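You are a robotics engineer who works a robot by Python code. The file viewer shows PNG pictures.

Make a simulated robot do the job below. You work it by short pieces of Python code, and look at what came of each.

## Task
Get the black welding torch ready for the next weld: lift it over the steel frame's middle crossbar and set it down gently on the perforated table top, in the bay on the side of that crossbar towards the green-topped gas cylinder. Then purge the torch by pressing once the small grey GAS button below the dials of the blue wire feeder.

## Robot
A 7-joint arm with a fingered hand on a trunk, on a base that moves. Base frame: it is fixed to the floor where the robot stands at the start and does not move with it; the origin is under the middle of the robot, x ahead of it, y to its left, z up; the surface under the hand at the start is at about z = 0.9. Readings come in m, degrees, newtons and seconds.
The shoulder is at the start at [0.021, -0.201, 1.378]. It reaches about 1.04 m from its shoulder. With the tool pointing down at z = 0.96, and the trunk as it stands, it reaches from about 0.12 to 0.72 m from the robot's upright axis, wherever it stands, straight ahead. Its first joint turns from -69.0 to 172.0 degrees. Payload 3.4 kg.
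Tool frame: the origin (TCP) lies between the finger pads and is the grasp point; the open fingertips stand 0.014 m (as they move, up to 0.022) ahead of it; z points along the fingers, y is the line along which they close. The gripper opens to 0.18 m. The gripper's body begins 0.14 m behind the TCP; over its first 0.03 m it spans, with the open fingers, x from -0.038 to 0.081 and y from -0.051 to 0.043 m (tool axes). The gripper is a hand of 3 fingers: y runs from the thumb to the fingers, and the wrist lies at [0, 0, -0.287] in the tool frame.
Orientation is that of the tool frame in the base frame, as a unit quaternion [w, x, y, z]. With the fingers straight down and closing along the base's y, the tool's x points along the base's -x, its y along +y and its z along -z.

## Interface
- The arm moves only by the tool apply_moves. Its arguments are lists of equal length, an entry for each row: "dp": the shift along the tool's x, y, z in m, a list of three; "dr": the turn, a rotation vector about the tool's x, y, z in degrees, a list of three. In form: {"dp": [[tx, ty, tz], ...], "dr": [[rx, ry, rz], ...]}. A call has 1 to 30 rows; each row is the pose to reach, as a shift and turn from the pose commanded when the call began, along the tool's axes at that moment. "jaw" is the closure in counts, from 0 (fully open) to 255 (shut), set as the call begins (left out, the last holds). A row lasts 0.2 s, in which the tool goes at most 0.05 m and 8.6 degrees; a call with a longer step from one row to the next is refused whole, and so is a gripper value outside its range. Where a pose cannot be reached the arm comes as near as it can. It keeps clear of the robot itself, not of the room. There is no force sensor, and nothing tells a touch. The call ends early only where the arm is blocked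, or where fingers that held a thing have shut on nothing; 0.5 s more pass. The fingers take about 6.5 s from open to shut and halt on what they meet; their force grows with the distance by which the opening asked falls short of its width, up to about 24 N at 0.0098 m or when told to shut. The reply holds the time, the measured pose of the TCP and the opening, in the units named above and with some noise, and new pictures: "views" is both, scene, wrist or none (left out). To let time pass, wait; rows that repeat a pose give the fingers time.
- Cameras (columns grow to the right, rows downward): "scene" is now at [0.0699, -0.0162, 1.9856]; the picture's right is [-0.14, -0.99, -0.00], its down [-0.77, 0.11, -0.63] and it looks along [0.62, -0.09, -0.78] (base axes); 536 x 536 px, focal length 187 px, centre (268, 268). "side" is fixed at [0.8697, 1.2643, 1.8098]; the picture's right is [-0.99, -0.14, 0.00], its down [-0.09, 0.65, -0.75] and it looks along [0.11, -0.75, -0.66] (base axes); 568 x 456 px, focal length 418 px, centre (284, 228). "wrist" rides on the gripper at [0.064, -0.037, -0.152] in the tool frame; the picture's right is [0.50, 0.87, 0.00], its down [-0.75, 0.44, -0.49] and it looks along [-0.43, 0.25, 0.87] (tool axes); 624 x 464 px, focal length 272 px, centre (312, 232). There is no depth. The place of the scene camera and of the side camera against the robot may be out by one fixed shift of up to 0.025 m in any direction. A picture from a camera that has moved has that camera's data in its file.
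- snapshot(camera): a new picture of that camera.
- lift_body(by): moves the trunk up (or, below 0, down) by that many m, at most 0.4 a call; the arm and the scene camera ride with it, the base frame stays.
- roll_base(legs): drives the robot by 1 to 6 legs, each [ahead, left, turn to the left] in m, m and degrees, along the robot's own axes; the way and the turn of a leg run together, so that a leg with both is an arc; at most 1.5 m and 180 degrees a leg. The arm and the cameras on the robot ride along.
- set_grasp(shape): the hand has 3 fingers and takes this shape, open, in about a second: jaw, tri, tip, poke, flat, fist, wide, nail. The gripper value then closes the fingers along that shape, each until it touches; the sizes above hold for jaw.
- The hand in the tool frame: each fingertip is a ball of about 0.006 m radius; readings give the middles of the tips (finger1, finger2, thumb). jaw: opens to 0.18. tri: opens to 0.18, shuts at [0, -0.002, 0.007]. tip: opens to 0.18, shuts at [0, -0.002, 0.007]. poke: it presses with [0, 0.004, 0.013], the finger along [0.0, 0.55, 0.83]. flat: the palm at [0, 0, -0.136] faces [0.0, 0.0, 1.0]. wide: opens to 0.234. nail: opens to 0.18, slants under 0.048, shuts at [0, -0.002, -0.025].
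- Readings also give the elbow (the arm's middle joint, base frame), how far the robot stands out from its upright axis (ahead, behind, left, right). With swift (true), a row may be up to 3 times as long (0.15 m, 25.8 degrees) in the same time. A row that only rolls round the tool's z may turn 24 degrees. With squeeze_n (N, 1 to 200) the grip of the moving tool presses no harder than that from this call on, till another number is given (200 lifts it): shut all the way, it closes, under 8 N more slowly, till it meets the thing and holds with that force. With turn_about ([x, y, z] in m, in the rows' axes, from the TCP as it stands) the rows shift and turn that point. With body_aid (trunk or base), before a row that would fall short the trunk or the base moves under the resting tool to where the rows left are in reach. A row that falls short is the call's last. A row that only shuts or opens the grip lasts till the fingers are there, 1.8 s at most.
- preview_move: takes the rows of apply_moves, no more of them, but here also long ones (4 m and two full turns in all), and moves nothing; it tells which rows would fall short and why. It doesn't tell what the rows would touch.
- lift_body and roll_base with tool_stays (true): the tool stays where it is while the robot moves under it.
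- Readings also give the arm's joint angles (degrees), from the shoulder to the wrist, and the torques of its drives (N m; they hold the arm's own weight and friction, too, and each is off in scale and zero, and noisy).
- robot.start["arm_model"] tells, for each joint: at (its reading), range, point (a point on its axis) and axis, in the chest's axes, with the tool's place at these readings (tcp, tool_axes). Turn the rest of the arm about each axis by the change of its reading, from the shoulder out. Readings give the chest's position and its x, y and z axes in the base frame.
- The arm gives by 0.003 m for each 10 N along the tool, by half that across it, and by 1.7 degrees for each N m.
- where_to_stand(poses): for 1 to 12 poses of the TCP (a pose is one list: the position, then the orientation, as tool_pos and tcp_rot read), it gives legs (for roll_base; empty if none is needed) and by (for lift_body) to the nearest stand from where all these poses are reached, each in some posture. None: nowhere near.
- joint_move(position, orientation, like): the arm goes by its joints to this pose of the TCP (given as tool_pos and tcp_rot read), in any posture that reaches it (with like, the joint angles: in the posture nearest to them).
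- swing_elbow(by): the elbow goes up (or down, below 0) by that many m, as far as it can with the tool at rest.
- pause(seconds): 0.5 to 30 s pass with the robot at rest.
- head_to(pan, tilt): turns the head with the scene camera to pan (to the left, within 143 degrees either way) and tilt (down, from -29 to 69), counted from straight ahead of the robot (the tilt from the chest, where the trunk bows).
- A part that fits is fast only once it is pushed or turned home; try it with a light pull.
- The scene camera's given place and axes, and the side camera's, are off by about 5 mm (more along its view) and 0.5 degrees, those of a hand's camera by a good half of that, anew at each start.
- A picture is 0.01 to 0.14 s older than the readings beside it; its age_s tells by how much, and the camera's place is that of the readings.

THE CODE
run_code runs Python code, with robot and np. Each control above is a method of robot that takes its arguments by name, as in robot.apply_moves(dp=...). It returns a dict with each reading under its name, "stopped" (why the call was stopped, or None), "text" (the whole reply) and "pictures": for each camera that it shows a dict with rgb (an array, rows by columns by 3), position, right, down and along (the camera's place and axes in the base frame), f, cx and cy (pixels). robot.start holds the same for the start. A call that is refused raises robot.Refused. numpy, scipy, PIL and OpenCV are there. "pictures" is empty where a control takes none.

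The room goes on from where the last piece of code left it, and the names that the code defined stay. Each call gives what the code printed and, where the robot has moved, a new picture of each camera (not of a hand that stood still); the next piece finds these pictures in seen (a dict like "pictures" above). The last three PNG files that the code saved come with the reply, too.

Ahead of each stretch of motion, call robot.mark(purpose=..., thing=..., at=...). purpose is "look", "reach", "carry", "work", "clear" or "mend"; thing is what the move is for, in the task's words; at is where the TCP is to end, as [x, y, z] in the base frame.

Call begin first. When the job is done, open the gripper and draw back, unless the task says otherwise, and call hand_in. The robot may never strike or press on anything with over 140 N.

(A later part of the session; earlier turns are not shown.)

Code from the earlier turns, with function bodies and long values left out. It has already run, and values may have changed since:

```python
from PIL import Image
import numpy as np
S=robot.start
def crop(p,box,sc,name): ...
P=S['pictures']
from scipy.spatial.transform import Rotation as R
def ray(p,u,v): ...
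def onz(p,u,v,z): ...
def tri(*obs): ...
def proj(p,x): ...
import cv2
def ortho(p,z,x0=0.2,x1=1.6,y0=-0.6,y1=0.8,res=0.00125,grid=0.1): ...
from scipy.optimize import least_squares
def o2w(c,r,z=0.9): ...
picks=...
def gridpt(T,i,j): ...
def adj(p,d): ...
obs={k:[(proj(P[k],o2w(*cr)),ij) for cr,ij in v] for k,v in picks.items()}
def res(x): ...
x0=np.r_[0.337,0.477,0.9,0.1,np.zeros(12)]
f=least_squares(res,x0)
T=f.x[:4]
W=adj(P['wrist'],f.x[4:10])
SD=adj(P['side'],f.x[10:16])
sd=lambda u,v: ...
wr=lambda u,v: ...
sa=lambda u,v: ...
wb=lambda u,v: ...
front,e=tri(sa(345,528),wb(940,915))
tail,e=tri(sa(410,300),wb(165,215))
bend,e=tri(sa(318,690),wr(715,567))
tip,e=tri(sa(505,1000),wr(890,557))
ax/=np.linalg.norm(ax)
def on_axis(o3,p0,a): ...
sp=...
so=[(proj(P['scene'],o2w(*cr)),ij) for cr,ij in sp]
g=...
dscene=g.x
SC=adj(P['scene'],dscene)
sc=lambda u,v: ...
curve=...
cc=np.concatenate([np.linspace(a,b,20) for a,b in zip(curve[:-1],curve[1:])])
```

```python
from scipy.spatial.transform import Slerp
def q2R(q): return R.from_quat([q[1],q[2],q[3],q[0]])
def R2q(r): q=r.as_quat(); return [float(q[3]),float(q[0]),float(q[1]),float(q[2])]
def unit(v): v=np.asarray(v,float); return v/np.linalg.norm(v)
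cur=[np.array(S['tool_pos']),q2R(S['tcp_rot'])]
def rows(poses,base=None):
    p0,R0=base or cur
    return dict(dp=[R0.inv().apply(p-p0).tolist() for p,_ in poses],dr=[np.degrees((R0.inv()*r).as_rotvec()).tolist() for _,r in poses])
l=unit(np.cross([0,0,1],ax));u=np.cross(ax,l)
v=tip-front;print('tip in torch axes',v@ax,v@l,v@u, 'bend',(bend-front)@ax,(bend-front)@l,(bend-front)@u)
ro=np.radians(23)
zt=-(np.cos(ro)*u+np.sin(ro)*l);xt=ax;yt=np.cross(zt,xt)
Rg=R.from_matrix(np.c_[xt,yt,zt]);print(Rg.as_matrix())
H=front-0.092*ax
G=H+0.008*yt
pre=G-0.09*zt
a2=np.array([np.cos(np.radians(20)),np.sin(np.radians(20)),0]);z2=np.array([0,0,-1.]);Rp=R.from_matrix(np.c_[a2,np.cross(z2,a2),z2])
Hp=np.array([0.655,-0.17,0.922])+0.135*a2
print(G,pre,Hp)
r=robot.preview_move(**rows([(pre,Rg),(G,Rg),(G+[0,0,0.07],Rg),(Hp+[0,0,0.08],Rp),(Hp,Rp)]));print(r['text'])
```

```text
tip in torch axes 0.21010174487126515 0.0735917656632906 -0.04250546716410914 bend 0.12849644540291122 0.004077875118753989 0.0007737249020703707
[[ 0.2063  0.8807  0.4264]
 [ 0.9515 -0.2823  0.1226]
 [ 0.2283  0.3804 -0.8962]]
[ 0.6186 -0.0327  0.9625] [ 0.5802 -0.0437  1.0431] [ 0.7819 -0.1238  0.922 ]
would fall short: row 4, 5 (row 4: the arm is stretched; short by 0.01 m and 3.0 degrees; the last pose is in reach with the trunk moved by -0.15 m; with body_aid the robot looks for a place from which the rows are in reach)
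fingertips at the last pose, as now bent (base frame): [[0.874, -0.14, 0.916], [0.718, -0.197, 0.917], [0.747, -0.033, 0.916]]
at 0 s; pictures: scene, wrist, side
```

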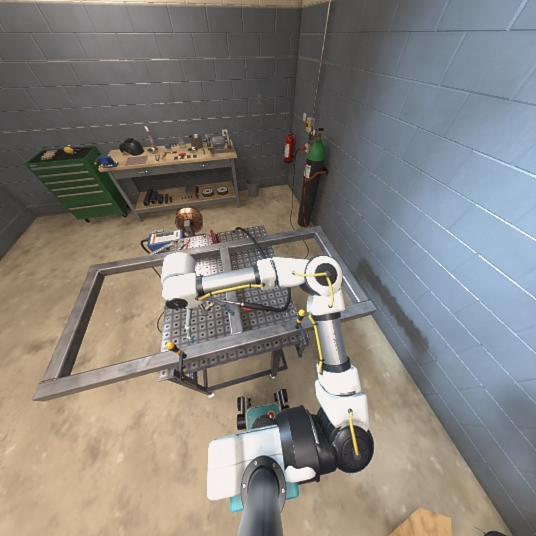

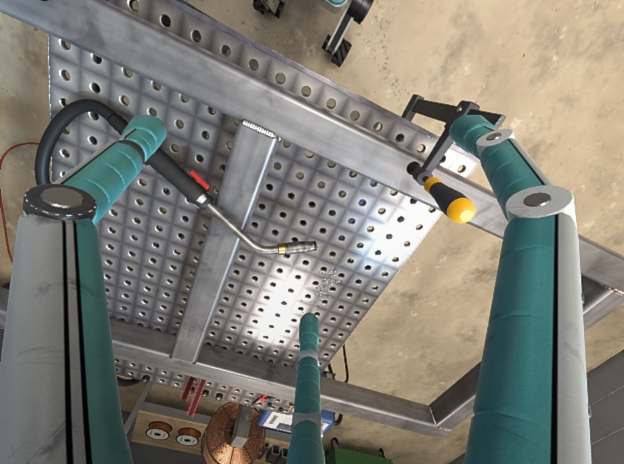

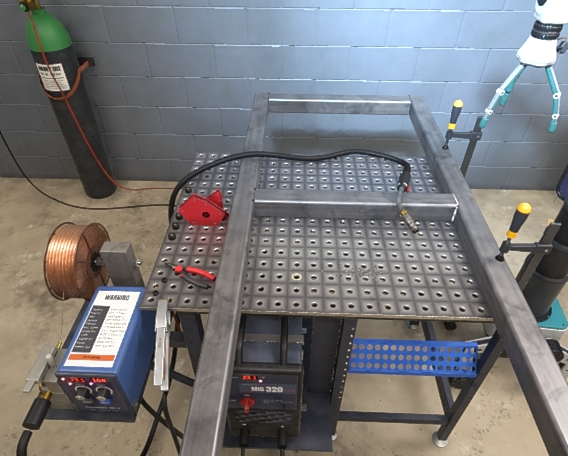

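```python
crop(P['scene'],(180,320,330,460),7,'a.png')
crop(P['side'],(380,170,568,456),4,'b.png')
for dx in(0.02,0.04,0.06):
    h=Hp-[dx,0,0]
    r=robot.preview_move(**rows([(pre,Rg),(G,Rg),(G+[0,0,0.07],Rg),(h+[-0.02,0,0.08],Rp),(h,Rp)]));print(dx,r['text'])
print({k:v for k,v in r.items() if k!='pictures'})
print(robot.where_to_stand(poses=[list(map(float,G))+R2q(Rg),list(map(float,Hp))+R2q(Rp)])['text'])
print(tri((SC,211,396),(SD,440,441)))
```

```text
0.02 would fall short: row 5 (row 5: the arm is stretched; short by 0.016 m and 0.0 degrees; the last pose is in reach with the trunk moved by -0.05 m; with body_aid the robot looks for a place from which the rows are in reach)
fingertips at the last pose, as now bent (base frame): [[0.854, -0.14, 0.916], [0.698, -0.197, 0.917], [0.727, -0.033, 0.916]]
0.04 every row is in reach
fingertips at the last pose, as now bent (base frame): [[0.834, -0.14, 0.916], [0.678, -0.197, 0.917], [0.707, -0.033, 0.916]]
0.06 every row is in reach
fingertips at the last pose, as now bent (base frame): [[0.814, -0.14, 0.916], [0.658, -0.197, 0.917], [0.687, -0.033, 0.916]]
{'stopped': None, 'text': 'every row is in reach\nfingertips at the last pose, as now bent (base frame): [[0.814, -0.14, 0.916], [0.658, -0.197, 0.917], [0.687, -0.033, 0.916]]', 'every row is in reach': '', 'fingertips at the last pose, as now bent (base frame)': [[0.814, -0.14, 0.916], [0.658, -0.197, 0.917], [0.687, -0.033, 0.916]]}
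legs: [[0.075, -0.075, 0.0], [0.0, 0.0, 15.0]]
by: -0.3
(array([ 0.3052,  0.447 , -0.0149]), [0.0081, 0.0081])
at 0 s; pictures: scene, wrist, side, a.png, b.png
```

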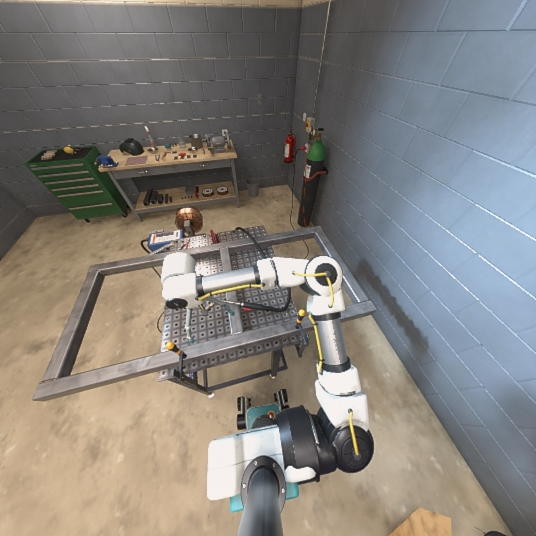

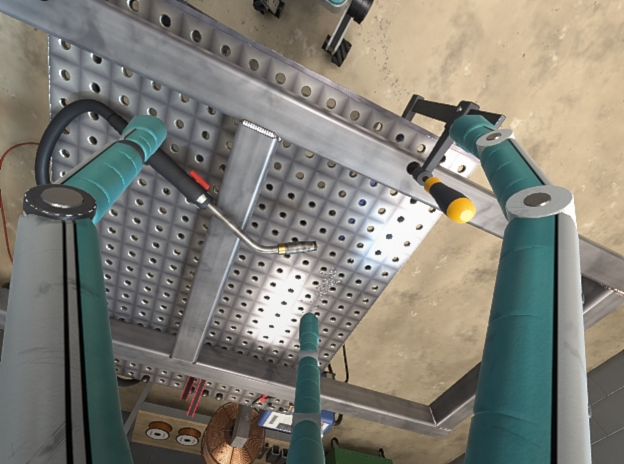

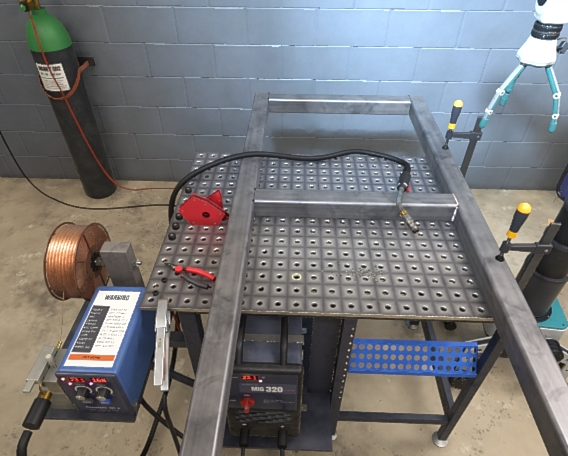

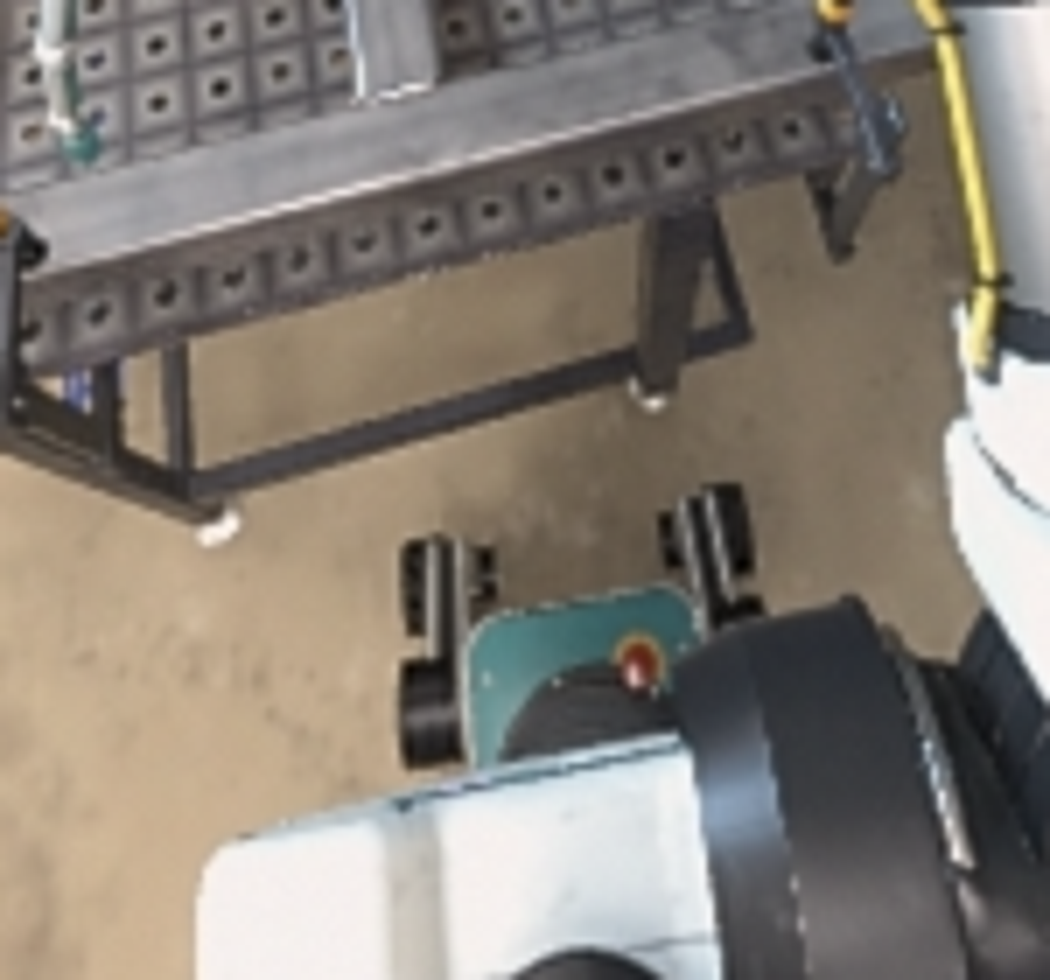

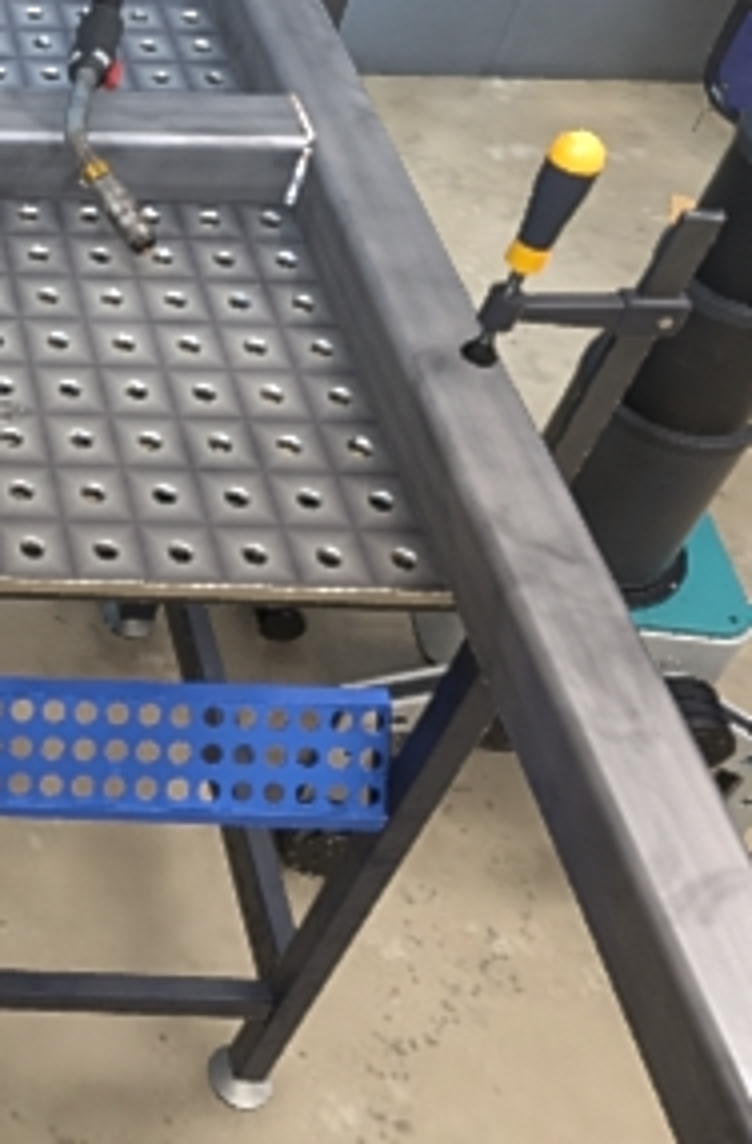

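```python
def show(r):
    for k in('stopped','t','tool_pos','tcp_rot','width','fingertips','joint angles','joint torques','elbow','robot x, y, heading','chest position'): print(k,r.get(k))
def sync(r): cur[0]=np.array(r['tool_pos']);cur[1]=q2R(r['tcp_rot'])
def ease(t): return t*t*(3-2*t)
def bez(pts,t):
    pts=[np.asarray(p,float) for p in pts]
    while len(pts)>1: pts=[a*(1-t)+b*t for a,b in zip(pts[:-1],pts[1:])]
    return pts[0]
def path(p1,R1,n,via=(),rend=1.0):
    sl=Slerp([0,1],R.concatenate([cur[1],R1]))
    return [(bez([cur[0],*via,p1],ease(k/n)),sl(ease(min(1,k/n/rend)))) for k in range(1,n+1)]
def go(poses,**kw):
    r=robot.apply_moves(**rows(poses),**kw)
    if r['stopped'] or np.linalg.norm(np.array(r['tool_pos'])-poses[-1][0])>0.012: print('!!',r['text']);sync(r)
    else: cur[0],cur[1]=np.array(poses[-1][0]),poses[-1][1]
    return r
robot.mark(purpose='reach',thing='black welding torch',at=G.tolist())
r=robot.roll_base(legs=[[0.04,0,0]]);show(r);sync(r)
if not r['stopped']:
    r=go(path(pre,Rg,21,via=[pre-0.14*zt]),jaw=85,views='both');show(r)
    A=r['pictures']
```

```text
stopped None
t 1.2
tool_pos [0.4537, 0.1593, 1.3074]
tcp_rot [-0.002, 0.0, 1.0, 0.0]
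width 0.1798
fingertips [[0.0825, 0.0479, 0.0075], [-0.0836, 0.0476, 0.0071], [0.0001, -0.0959, 0.0072]]
joint angles [122.8, 4.6, -88.8, 99.3, 122.8, -88.5, 4.6]
joint torques [24.92, 3.67, 11.79, -5.24, -0.34, 0.0, -0.09]
elbow [0.3844, -0.1982, 1.5894]
robot x, y, heading [0.0424, 0.0022, -0.0]
chest position [0.0451, -0.0011, 1.3774]
stopped None
t 6.5
tool_pos [0.5798, -0.0423, 1.0415]
tcp_rot [0.081, 0.772, 0.594, 0.213]
width 0.1193
fingertips [[0.0571, 0.0327, 0.0067], [-0.0566, 0.0324, 0.007], [-0.0004, -0.0658, 0.0069]]
joint angles [99.8, 37.7, -120.3, 130.3, 50.8, -63.1, 120.0]
joint torques [25.23, -0.63, 11.2, 2.07, -0.57, -0.02, -0.05]
elbow [0.3786, -0.4132, 1.4195]
robot x, y, heading [0.0424, 0.0022, -0.0]
chest position [0.0445, -0.0056, 1.3813]
at 6 s; pictures: scene, wrist, side
```

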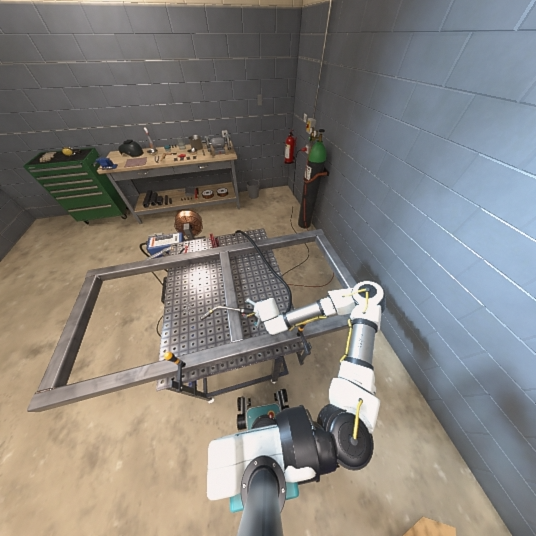

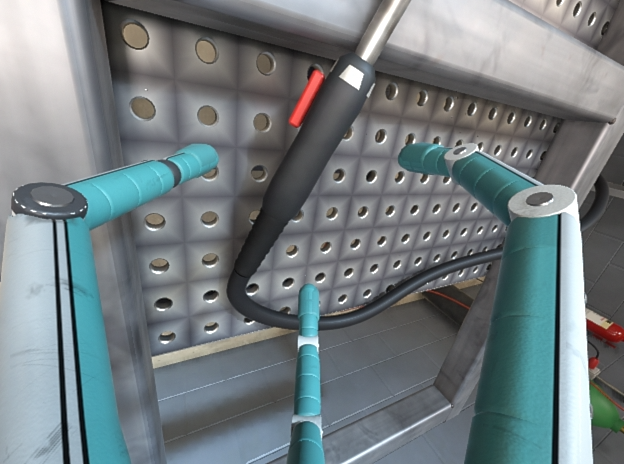

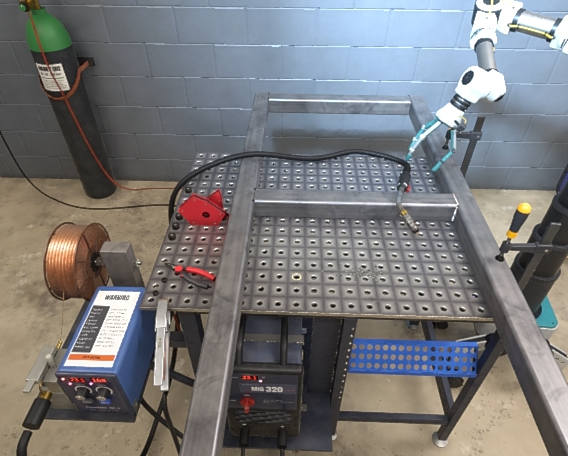

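```python
def overlay(p,pts,name,box=None,s=2,lines=()):
    im=Image.fromarray(p['rgb']);box=box or (0,0,im.width,im.height);im=im.crop(box);im=np.array(im.resize((int(im.width*s),int(im.height*s)),Image.BICUBIC))
    f=lambda x:tuple(int(round(c)) for c in (proj(p,x)-box[:2])*s)
    for x in pts: cv2.circle(im,f(x),4,(255,255,0),1)
    for a,b in lines: cv2.line(im,f(a),f(b),(0,255,0),1)
    Image.fromarray(im).save(name)
w=A['wrist'];Rm=q2R(r['tcp_rot']);tp=np.array(r['tool_pos'])
n=unit(np.cross(ax,H-w['position']))
overlay(w,[front,tail,H]+[tp+Rm.apply(t) for t in r['fingertips']]+[gridpt(T,i,j) for i in range(3,12) for j in range(9,16)],'a.png',box=(100,0,500,380),s=3,lines=[(front,tail),(front+0.017*n,front-0.16*ax+0.017*n),(front-0.017*n,front-0.16*ax-0.017*n)])
```

```text
at 6 s; pictures: a.png
```

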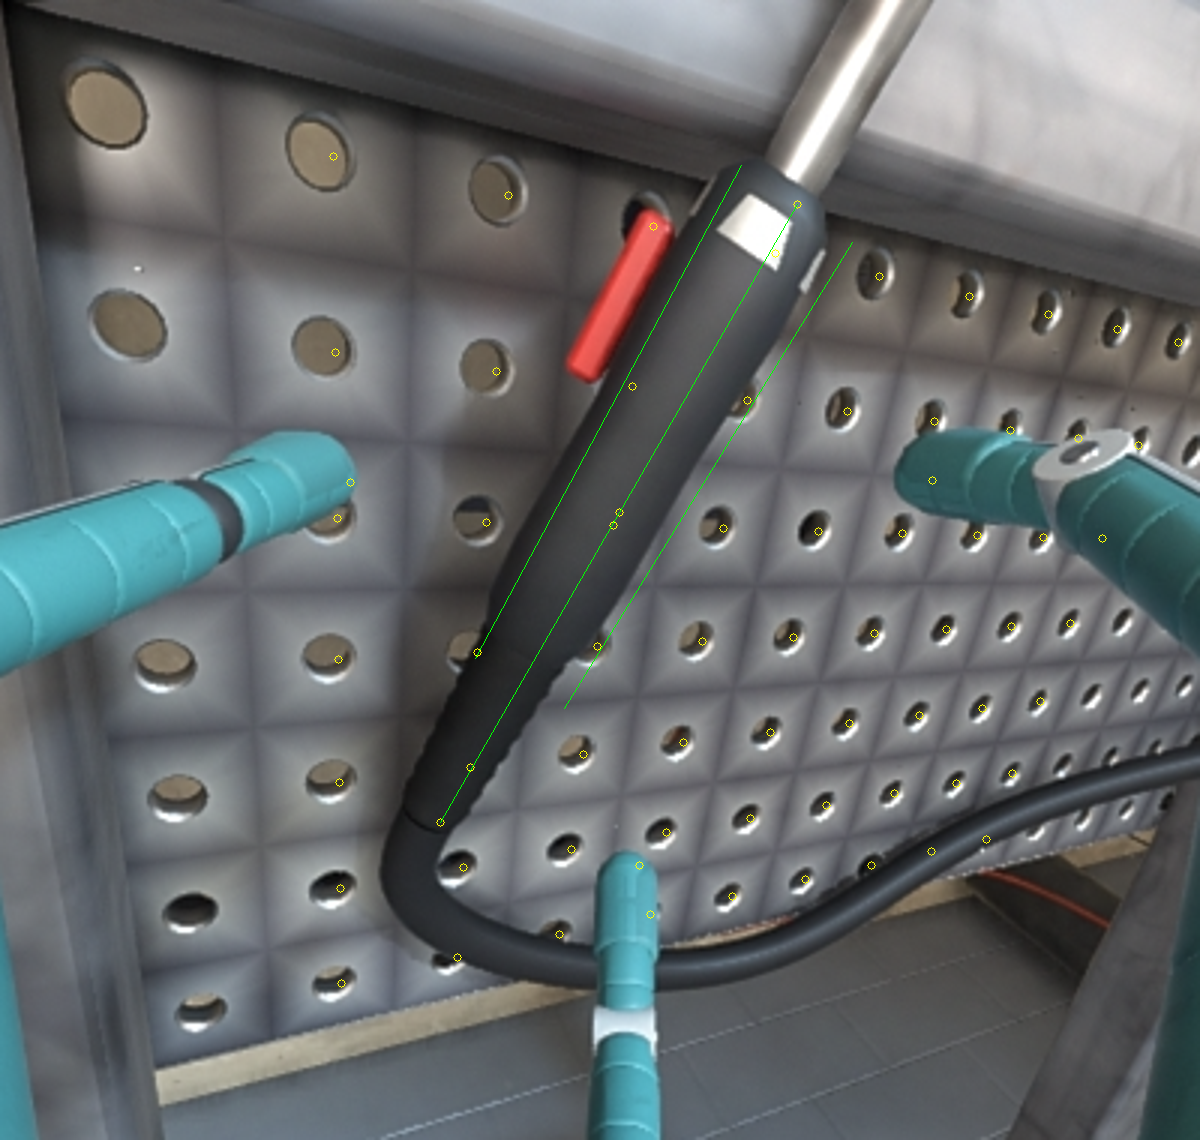

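```python
hp=[((106,103),(2,9)),((320,151),(3,9)),((497,189),(4,9)),((128,323),(2,10)),((323,346),(3,10)),((485,365),(4,10)),((477,520),(4,11)),((715,527),(6,11)),((811,530),(7,11)),((843,409),(7,10)),((875,272),(7,9)),((165,662),(2,12)),((328,657),(3,12)),((696,640),(6,12)),((177,797),(2,13)),((330,780),(3,13)),((577,753),(5,13)),((190,912),(2,14)),((332,888),(3,14)),((566,849),(5,14)),((201,1012),(2,15)),((334,983),(3,15)),((917,715),(9,13)),((1010,625),(10,12)),((892,793),(9,14)),((1116,326),(10,9))]
ob2=[(np.array([100+a/3,b/3]),ij) for (a,b),ij in hp]
def wadj(p,d):
    # d in camera axes
    M=np.c_[p['right'],p['down'],p['along']]
    return adj(p,np.r_[M@d[:3],M@d[3:]])
def res2(x):
    T=x[:4];rr=[]
    for q,ob in((adj(wadj(P['wrist'],x[4:10]),x[16:22]),obs['wrist']),(adj(wadj(w,x[4:10]),x[22:28]),ob2),(adj(P['side'],x[10:16]),obs['side'])):
        for uv,ij in ob: rr+=list((proj(q,gridpt(T,*ij))-uv)/0.4)
    rr+=list(x[4:7]/0.003)+list(x[7:10]/0.005)+list(x[10:13]/0.015)+list(x[13:16]/0.009)
    for o in(16,22): rr+=list(x[o:o+3]/0.001)+list(x[o+3:o+6]/0.003)
    return np.array(rr)
f2=least_squares(res2,np.r_[T,np.zeros(24)]);x=f2.x;print(x,np.sqrt(np.mean(f2.fun**2)))
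T=x[:4];dw=x[4:10];dside=x[10:16];W=adj(wadj(P['wrist'],dw),x[16:22]);W2=adj(wadj(w,dw),x[22:28]);SD=adj(P['side'],dside)
sa=lambda u,v:(SD,370+u/11,140+v/11)
wb=lambda u,v:(W,90+u/8,90+v/8)
w2=lambda u,v:(W2,100+u/3,v/3)
front,e=tri(sa(345,528),wb(940,915),w2(787,183));print('front',front,e)
tail,e=tri(sa(410,300),wb(165,215),w2(427,815));print('tail',tail,e)
ax=unit(front-tail);print(ax)
for uv in [(590,410),(705,445),(520,535),(630,590),(675,240),(790,325),(578,378),(655,212),(478,645),(565,668)]:
    print(uv,np.round(on_axis(w2(*uv),front,ax),4))
for uv in [(560,470),(470,590),(770,665),(675,770)]:
    print(uv,np.round(on_axis(wb(*uv),front,ax),4))
print(Rg.inv().apply(front-0.092*ax-H))
overlay(W2,[front,tail]+[tp+Rm.apply(t) for t in r['fingertips']],'a.png',box=(100,0,500,380),s=2)
overlay(adj(A['side'],dside),[tp+Rm.apply(t) for t in r['fingertips']],'b.png',box=(380,50,520,200),s=7)
```

```text
[ 0.334   0.4774  0.9025  0.1024  0.0031 -0.      0.0008  0.003  -0.0025
 -0.0003  0.0001 -0.0092  0.0022  0.0058  0.0061 -0.0046 -0.0002  0.0001
 -0.0001  0.0019  0.0005  0.0018  0.0002 -0.0001  0.0001  0.0016  0.0033
 -0.0011] 0.721628256285869
front [0.6286 0.0604 0.9806] [0.0015, 0.0011, 0.0014]
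tail [ 0.5814 -0.1567  0.9275] [0.0016, 0.0002, 0.0017]
[0.2066 0.9504 0.2326]
(590, 410) [-0.0716  0.0177]
(705, 445) [-0.063  -0.0154]
(520, 535) [-0.1145  0.0188]
(630, 590) [-0.1118 -0.0188]
(675, 240) [-0.0236  0.0187]
(790, 325) [-0.0252 -0.0182]
(578, 378) [-0.0657  0.0246]
(655, 212) [-0.0208  0.0263]
(478, 645) [-0.155   0.0143]
(565, 668) [-0.1467 -0.014 ]
(560, 470) [-0.132   0.0175]
(470, 590) [-0.1255 -0.0164]
(770, 665) [-0.0687  0.017 ]
(675, 770) [-0.0659 -0.0156]
[ 0.0027 -0.0028 -0.0002]
Traceback (most recent call last):
  File "code10", line 29, in <module>
    overlay(adj(A['side'],dside),[tp+Rm.apply(t) for t in r['fingertips']],'b.png',box=(380,50,520,200),s=7)
                ~^^^^^^^^
KeyError: 'side'
at 6 s; pictures: a.png
```

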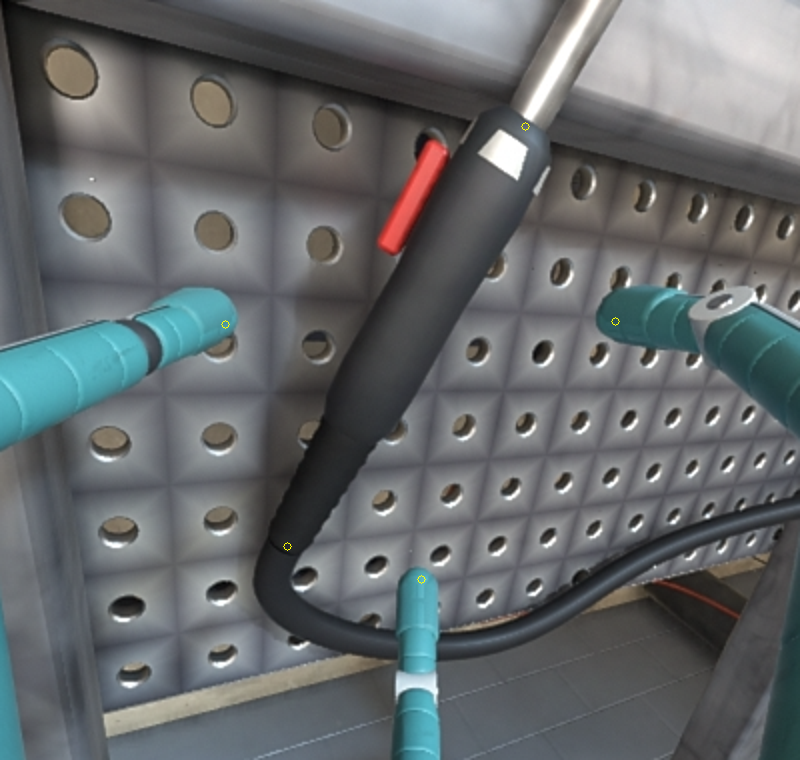

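```python
H=front-0.091*ax
G=H+0.008*yt-0.001*zt
robot.mark(purpose='reach',thing='black welding torch',at=G.tolist())
r=go(path(G,Rg,7),jaw=115);show(r)
if not r['stopped']:
    r=go([(G,Rg)]*2,jaw=255,views='both');show(r)
    A=r['pictures'];A['side']=robot.snapshot(camera='side')['pictures']['side']
    crop(A['side'],(360,90,500,250),7,'a.png')
```

```text
stopped None
t 8.4
tool_pos [0.614, -0.0258, 0.963]
tcp_rot [0.08, 0.772, 0.594, 0.212]
width 0.0986
fingertips [[0.0475, 0.0277, 0.0071], [-0.0486, 0.0278, 0.0067], [0.0001, -0.0561, 0.0066]]
joint angles [91.6, 32.2, -122.7, 118.7, 44.3, -57.8, 120.3]
joint torques [27.81, 0.57, 11.44, 2.59, -0.6, 0.19, -0.01]
elbow [0.4039, -0.3811, 1.3696]
robot x, y, heading [0.0425, 0.0022, -0.0]
chest position [0.0437, -0.0048, 1.377]
stopped None
t 11.2
tool_pos [0.6154, -0.0267, 0.9629]
tcp_rot [0.081, 0.771, 0.595, 0.212]
width 0.0383
fingertips [[0.005, 0.0166, 0.0022], [-0.0077, 0.0164, 0.0021], [0.0003, -0.0254, 0.007]]
joint angles [91.5, 32.2, -122.7, 118.6, 44.2, -57.7, 120.3]
joint torques [26.87, -0.22, 11.1, 3.81, -0.23, 0.21, -0.03]
elbow [0.4006, -0.3835, 1.3705]
robot x, y, heading [0.0424, 0.0022, -0.0]
chest position [0.0441, -0.0046, 1.377]
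at 11 s; pictures: scene, wrist, side, a.png
```

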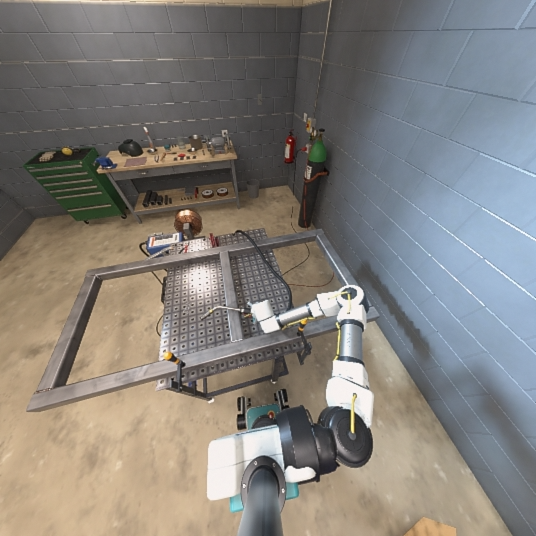

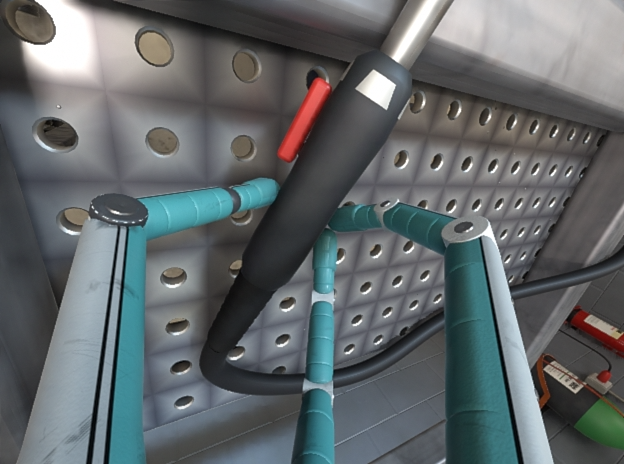

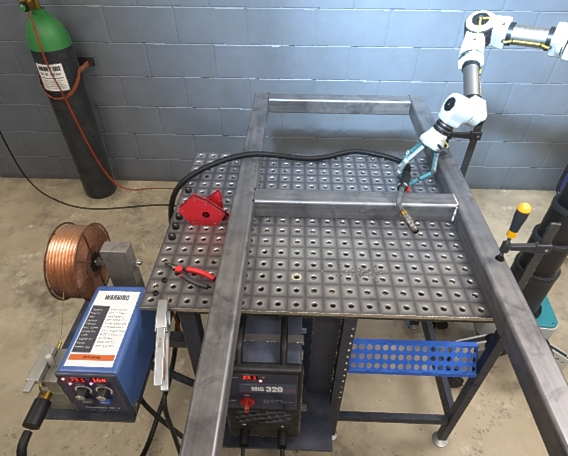

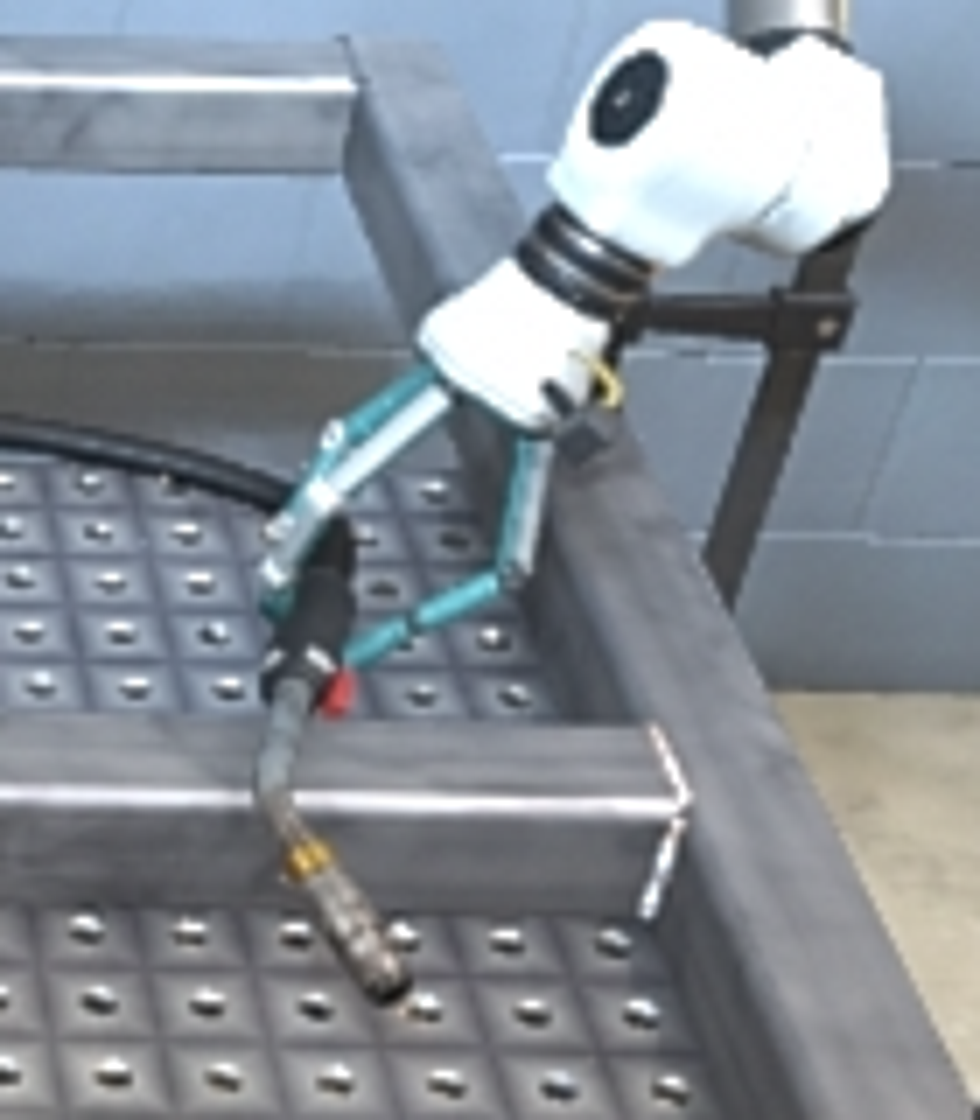

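```python
robot.mark(purpose='carry',thing='black welding torch',at=Hp.tolist())
L=G+np.array([0.008,-0.006,0.06])
r=go(path(L,Rg,7),views='both');show(r)
B=r['pictures'];B['side']=robot.snapshot(camera='side')['pictures']['side']
crop(B['side'],(300,60,500,260),5,'a.png')
```

```text
stopped None
t 13.0
tool_pos [0.6229, -0.0315, 1.0215]
tcp_rot [0.082, 0.772, 0.594, 0.212]
width 0.0367
fingertips [[0.005, 0.0175, 0.0032], [-0.0049, 0.0165, 0.002], [-0.0001, -0.0271, 0.0075]]
joint angles [97.8, 33.9, -120.2, 121.6, 52.2, -59.6, 116.5]
joint torques [33.78, 1.18, 15.81, 1.71, -1.32, 0.07, 0.18]
elbow [0.396, -0.3929, 1.4089]
robot x, y, heading [0.0425, 0.0022, -0.0]
chest position [0.0451, -0.0054, 1.3812]
at 13 s; pictures: scene, wrist, side, a.png
```

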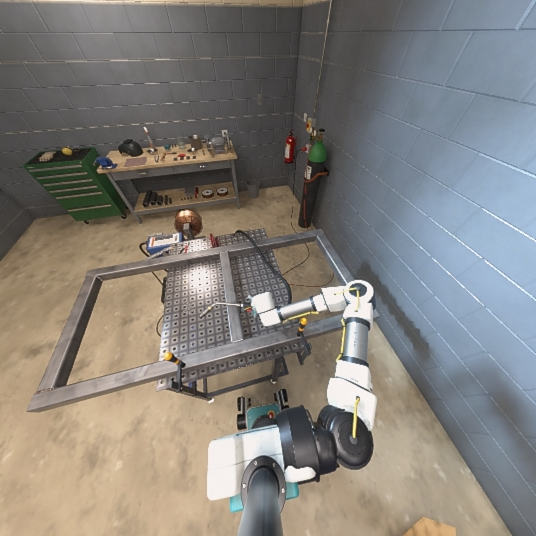

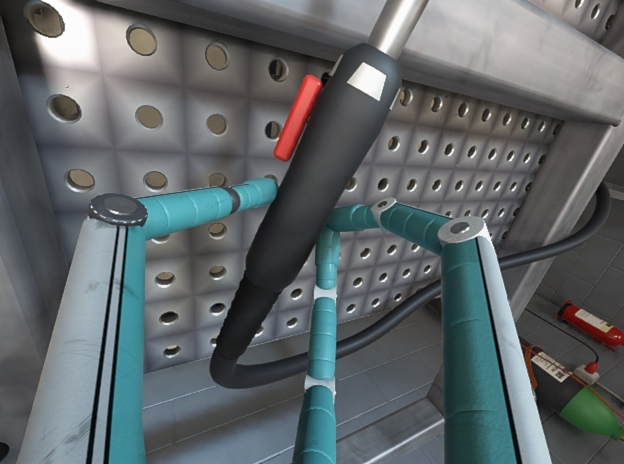

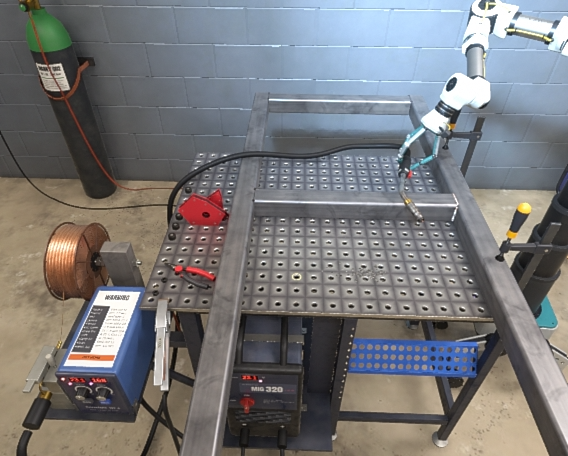

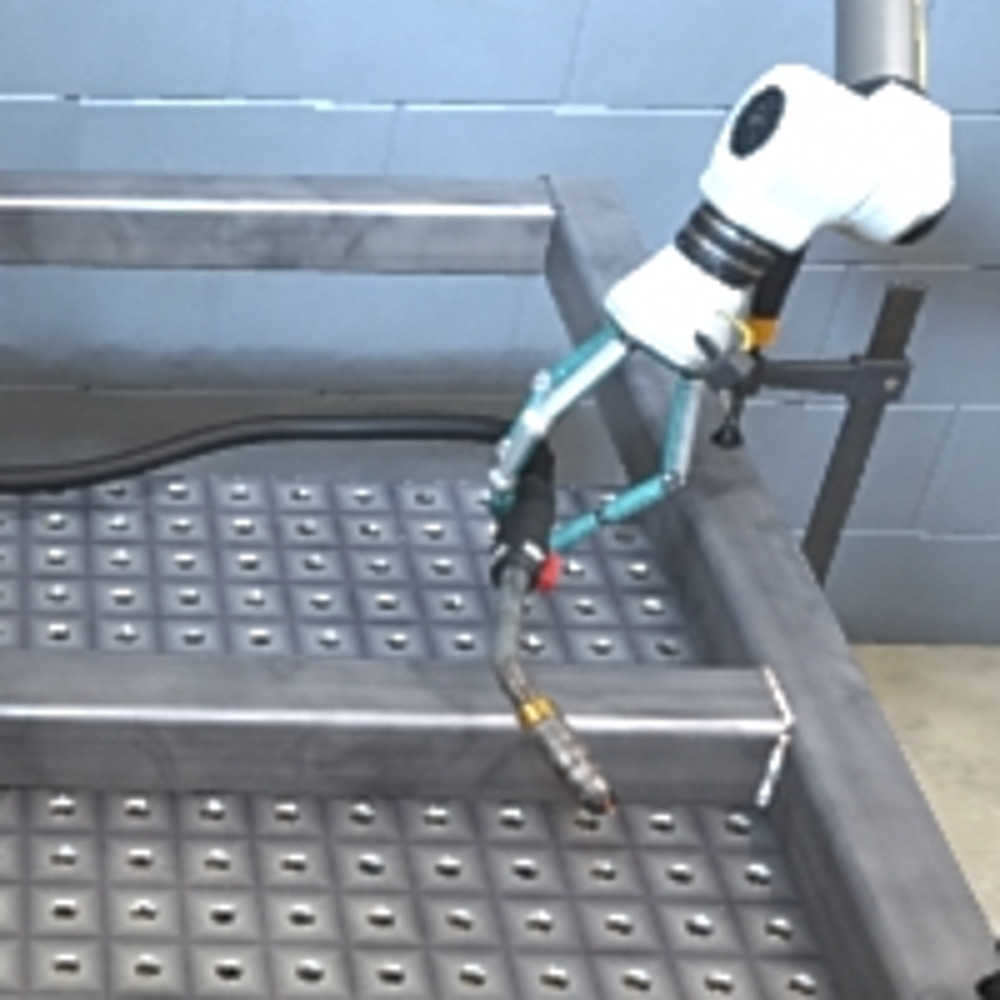

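```python
def Rtool(yaw,pitch,roll):
    y_,p_,r_=np.radians([yaw,pitch,roll])
    a=np.array([np.cos(y_)*np.cos(p_),np.sin(y_)*np.cos(p_),np.sin(p_)]);l=unit(np.cross([0,0,1],a));u=np.cross(a,l)
    z=-(np.cos(r_)*u+np.sin(r_)*l);return R.from_matrix(np.c_[a,np.cross(z,a),z])
print(np.degrees((Rtool(77.76,13.2,23).inv()*Rg).magnitude()))
M1=np.array([0.725,-0.085,1.025]);R1=Rtool(40,8,9)
Hp=np.array([0.775,-0.122,0.922])
print(robot.preview_move(**rows([(M1,R1),(Hp+[0,0,0.08],Rtool(12,4,0)),(Hp,Rtool(10,-2,0))]))['text'])
robot.mark(purpose='carry',thing='black welding torch',at=Hp.tolist())
r=go(path(M1,R1,13),views='both');show(r)
C=r['pictures'];C['side']=robot.snapshot(camera='side')['pictures']['side']
crop(C['side'],(160,40,500,260),3.5,'a.png')
crop(C['scene'],(180,215,330,365),7,'b.png')
```

```text
0.005706134681838363
every row is in reach
fingertips at the last pose, as now bent (base frame): [[0.781, -0.134, 0.919], [0.772, -0.137, 0.921], [0.769, -0.093, 0.916]]
stopped None
t 16.5
tool_pos [0.7247, -0.0827, 1.0258]
tcp_rot [0.05, 0.935, 0.337, 0.094]
width 0.0372
fingertips [[0.0058, 0.0134, 0.0033], [-0.0036, 0.0159, 0.0018], [0.0, -0.0292, 0.0069]]
joint angles [97.5, 24.5, -112.9, 91.1, 83.7, -67.0, 119.2]
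joint torques [40.26, 0.86, 14.35, -2.64, -0.7, -0.22, 0.45]
elbow [0.4201, -0.334, 1.4128]
robot x, y, heading [0.0425, 0.0022, -0.0]
chest position [0.0467, -0.0033, 1.3758]
at 17 s; pictures: scene, wrist, side, a.png, b.png
```

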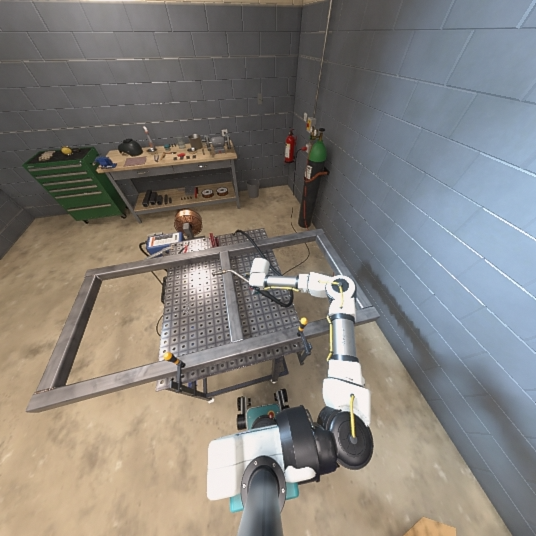

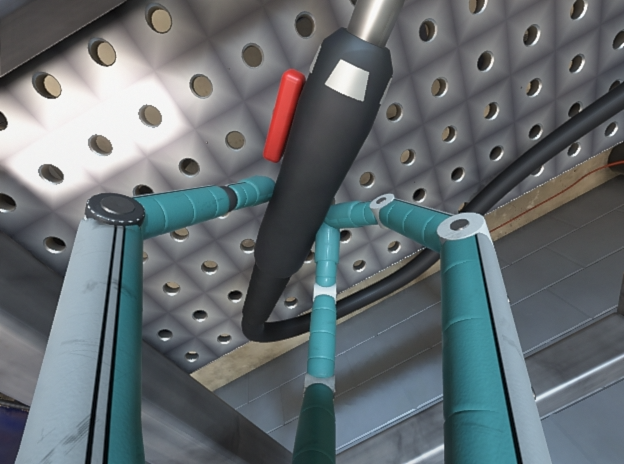

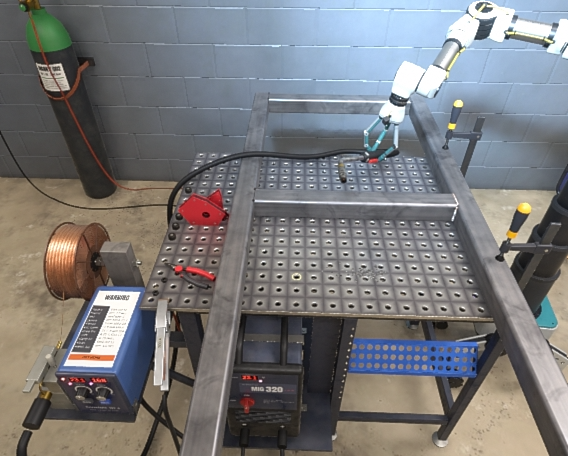

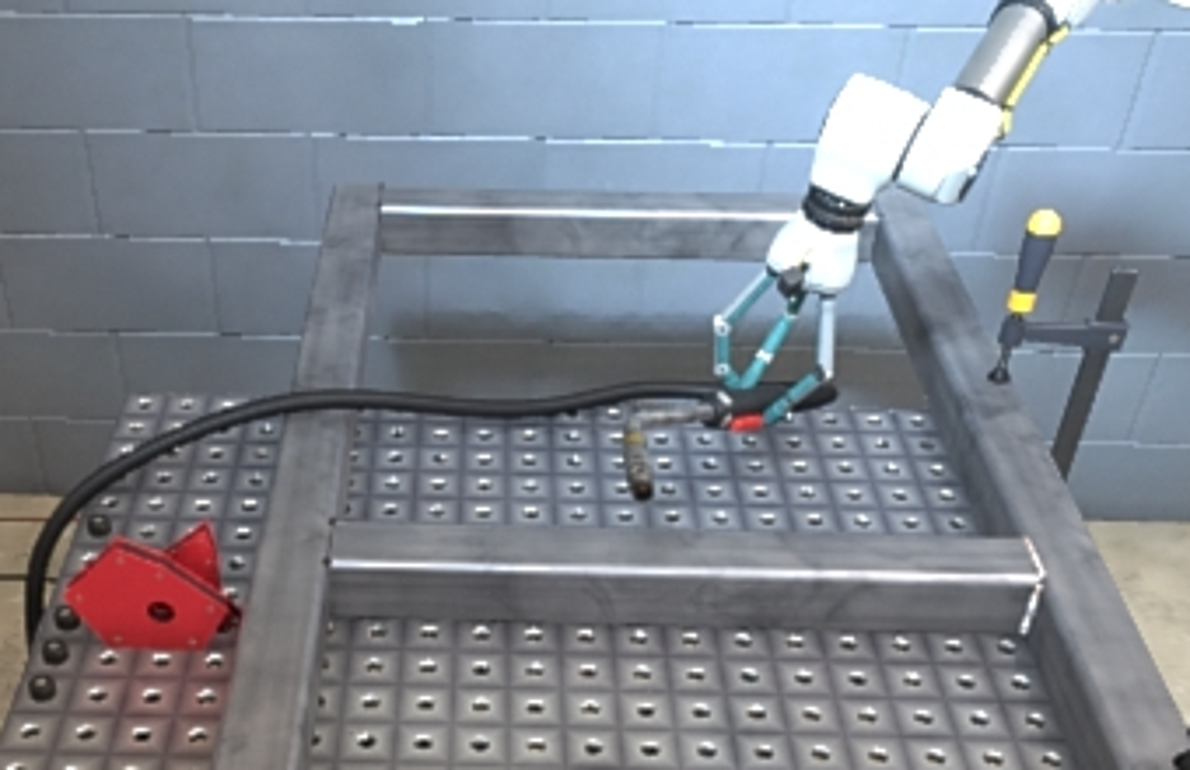

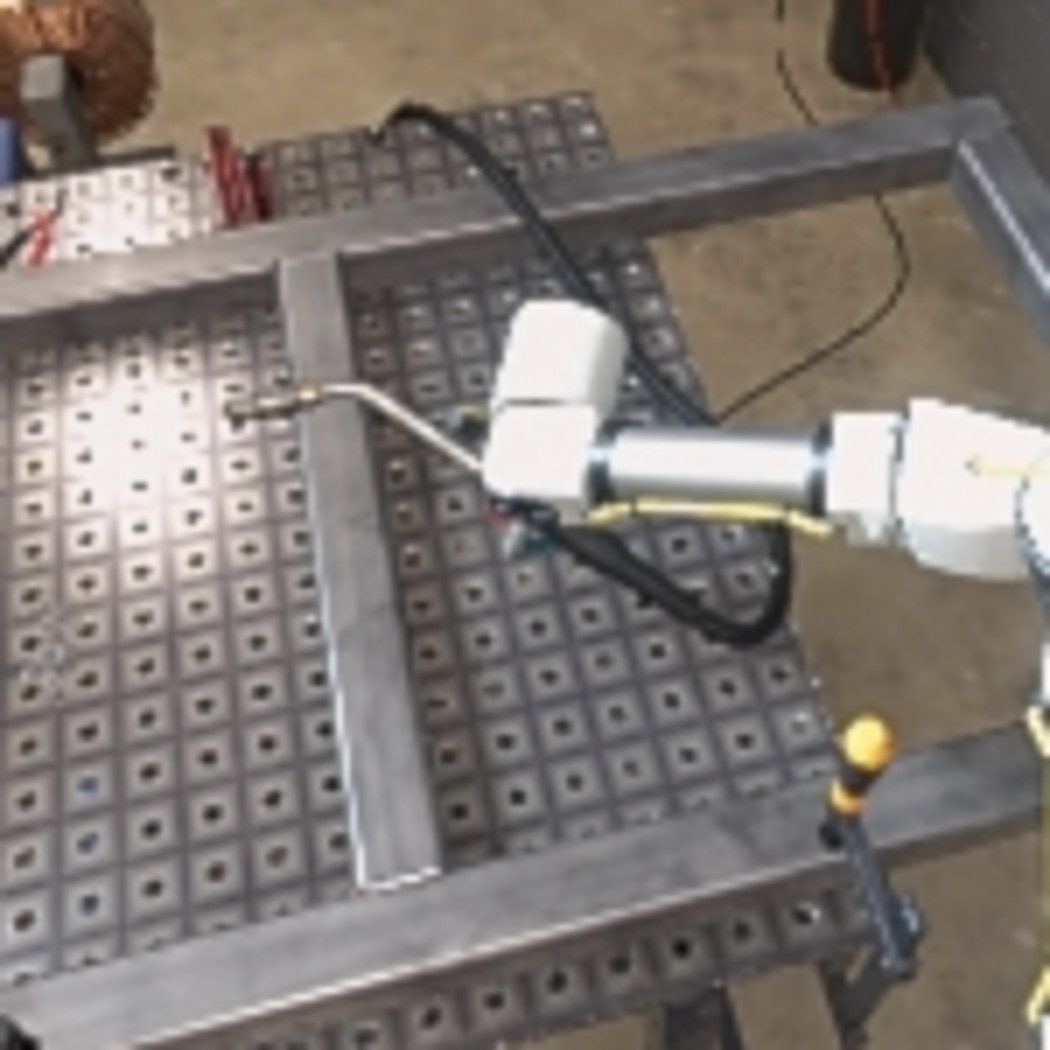

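```python
def scadj(p):
    M0=np.c_[P['scene']['right'],P['scene']['down'],P['scene']['along']];M=np.c_[p['right'],p['down'],p['along']]
    Q=M@M0.T
    return adj(p,np.r_[Q@dscene[:3],Q@dscene[3:]])
SC2=scadj(C['scene']);SD2=adj(C['side'],dside);W3=wadj(C['wrist'],dw)
s3=lambda u,v:(SD2,160+u/3.5,40+v/3.5);c3=lambda u,v:(SC2,180+u/7,215+v/7)
t3=tri(s3(641,490),c3(225,411));b3=tri(s3(634,418),c3(345,386));f3=tri(s3(716,411),(W3,366,45));print(t3,b3,f3,tri(s3(634,438),c3(308,395)))
ta3=tri(c3(700,618),(W3,256,315));print(ta3)
a3=unit(b3[0]-ta3[0]);print(np.degrees(np.arctan2(a3[1],a3[0])),np.degrees(np.arcsin(a3[2])))
Image.fromarray(ortho(SC2,0.915,0.4,1.5,-0.5,0.4,0.001)).save('a.png')
Image.fromarray(ortho(SD2,0.915,0.4,1.5,-0.5,0.4,0.001)).save('b.png')
try:
    import mujoco;print('mj')
except Exception as e: print(e)
```

```text
(array([0.8321, 0.2042, 1.0923]), [0.0006, 0.0006]) (array([0.8413, 0.1015, 1.0984]), [0.0021, 0.0021]) (array([ 0.7661, -0.0072,  1.0508]), [0.0048, 0.0048]) (array([0.8392, 0.133 , 1.0964]), [0.0033, 0.0033])
(array([ 0.6421, -0.1773,  0.9739]), [0.0009, 0.0009])
54.44511566765583 19.980871953564172
mj
at 17 s; pictures: a.png, b.png
```

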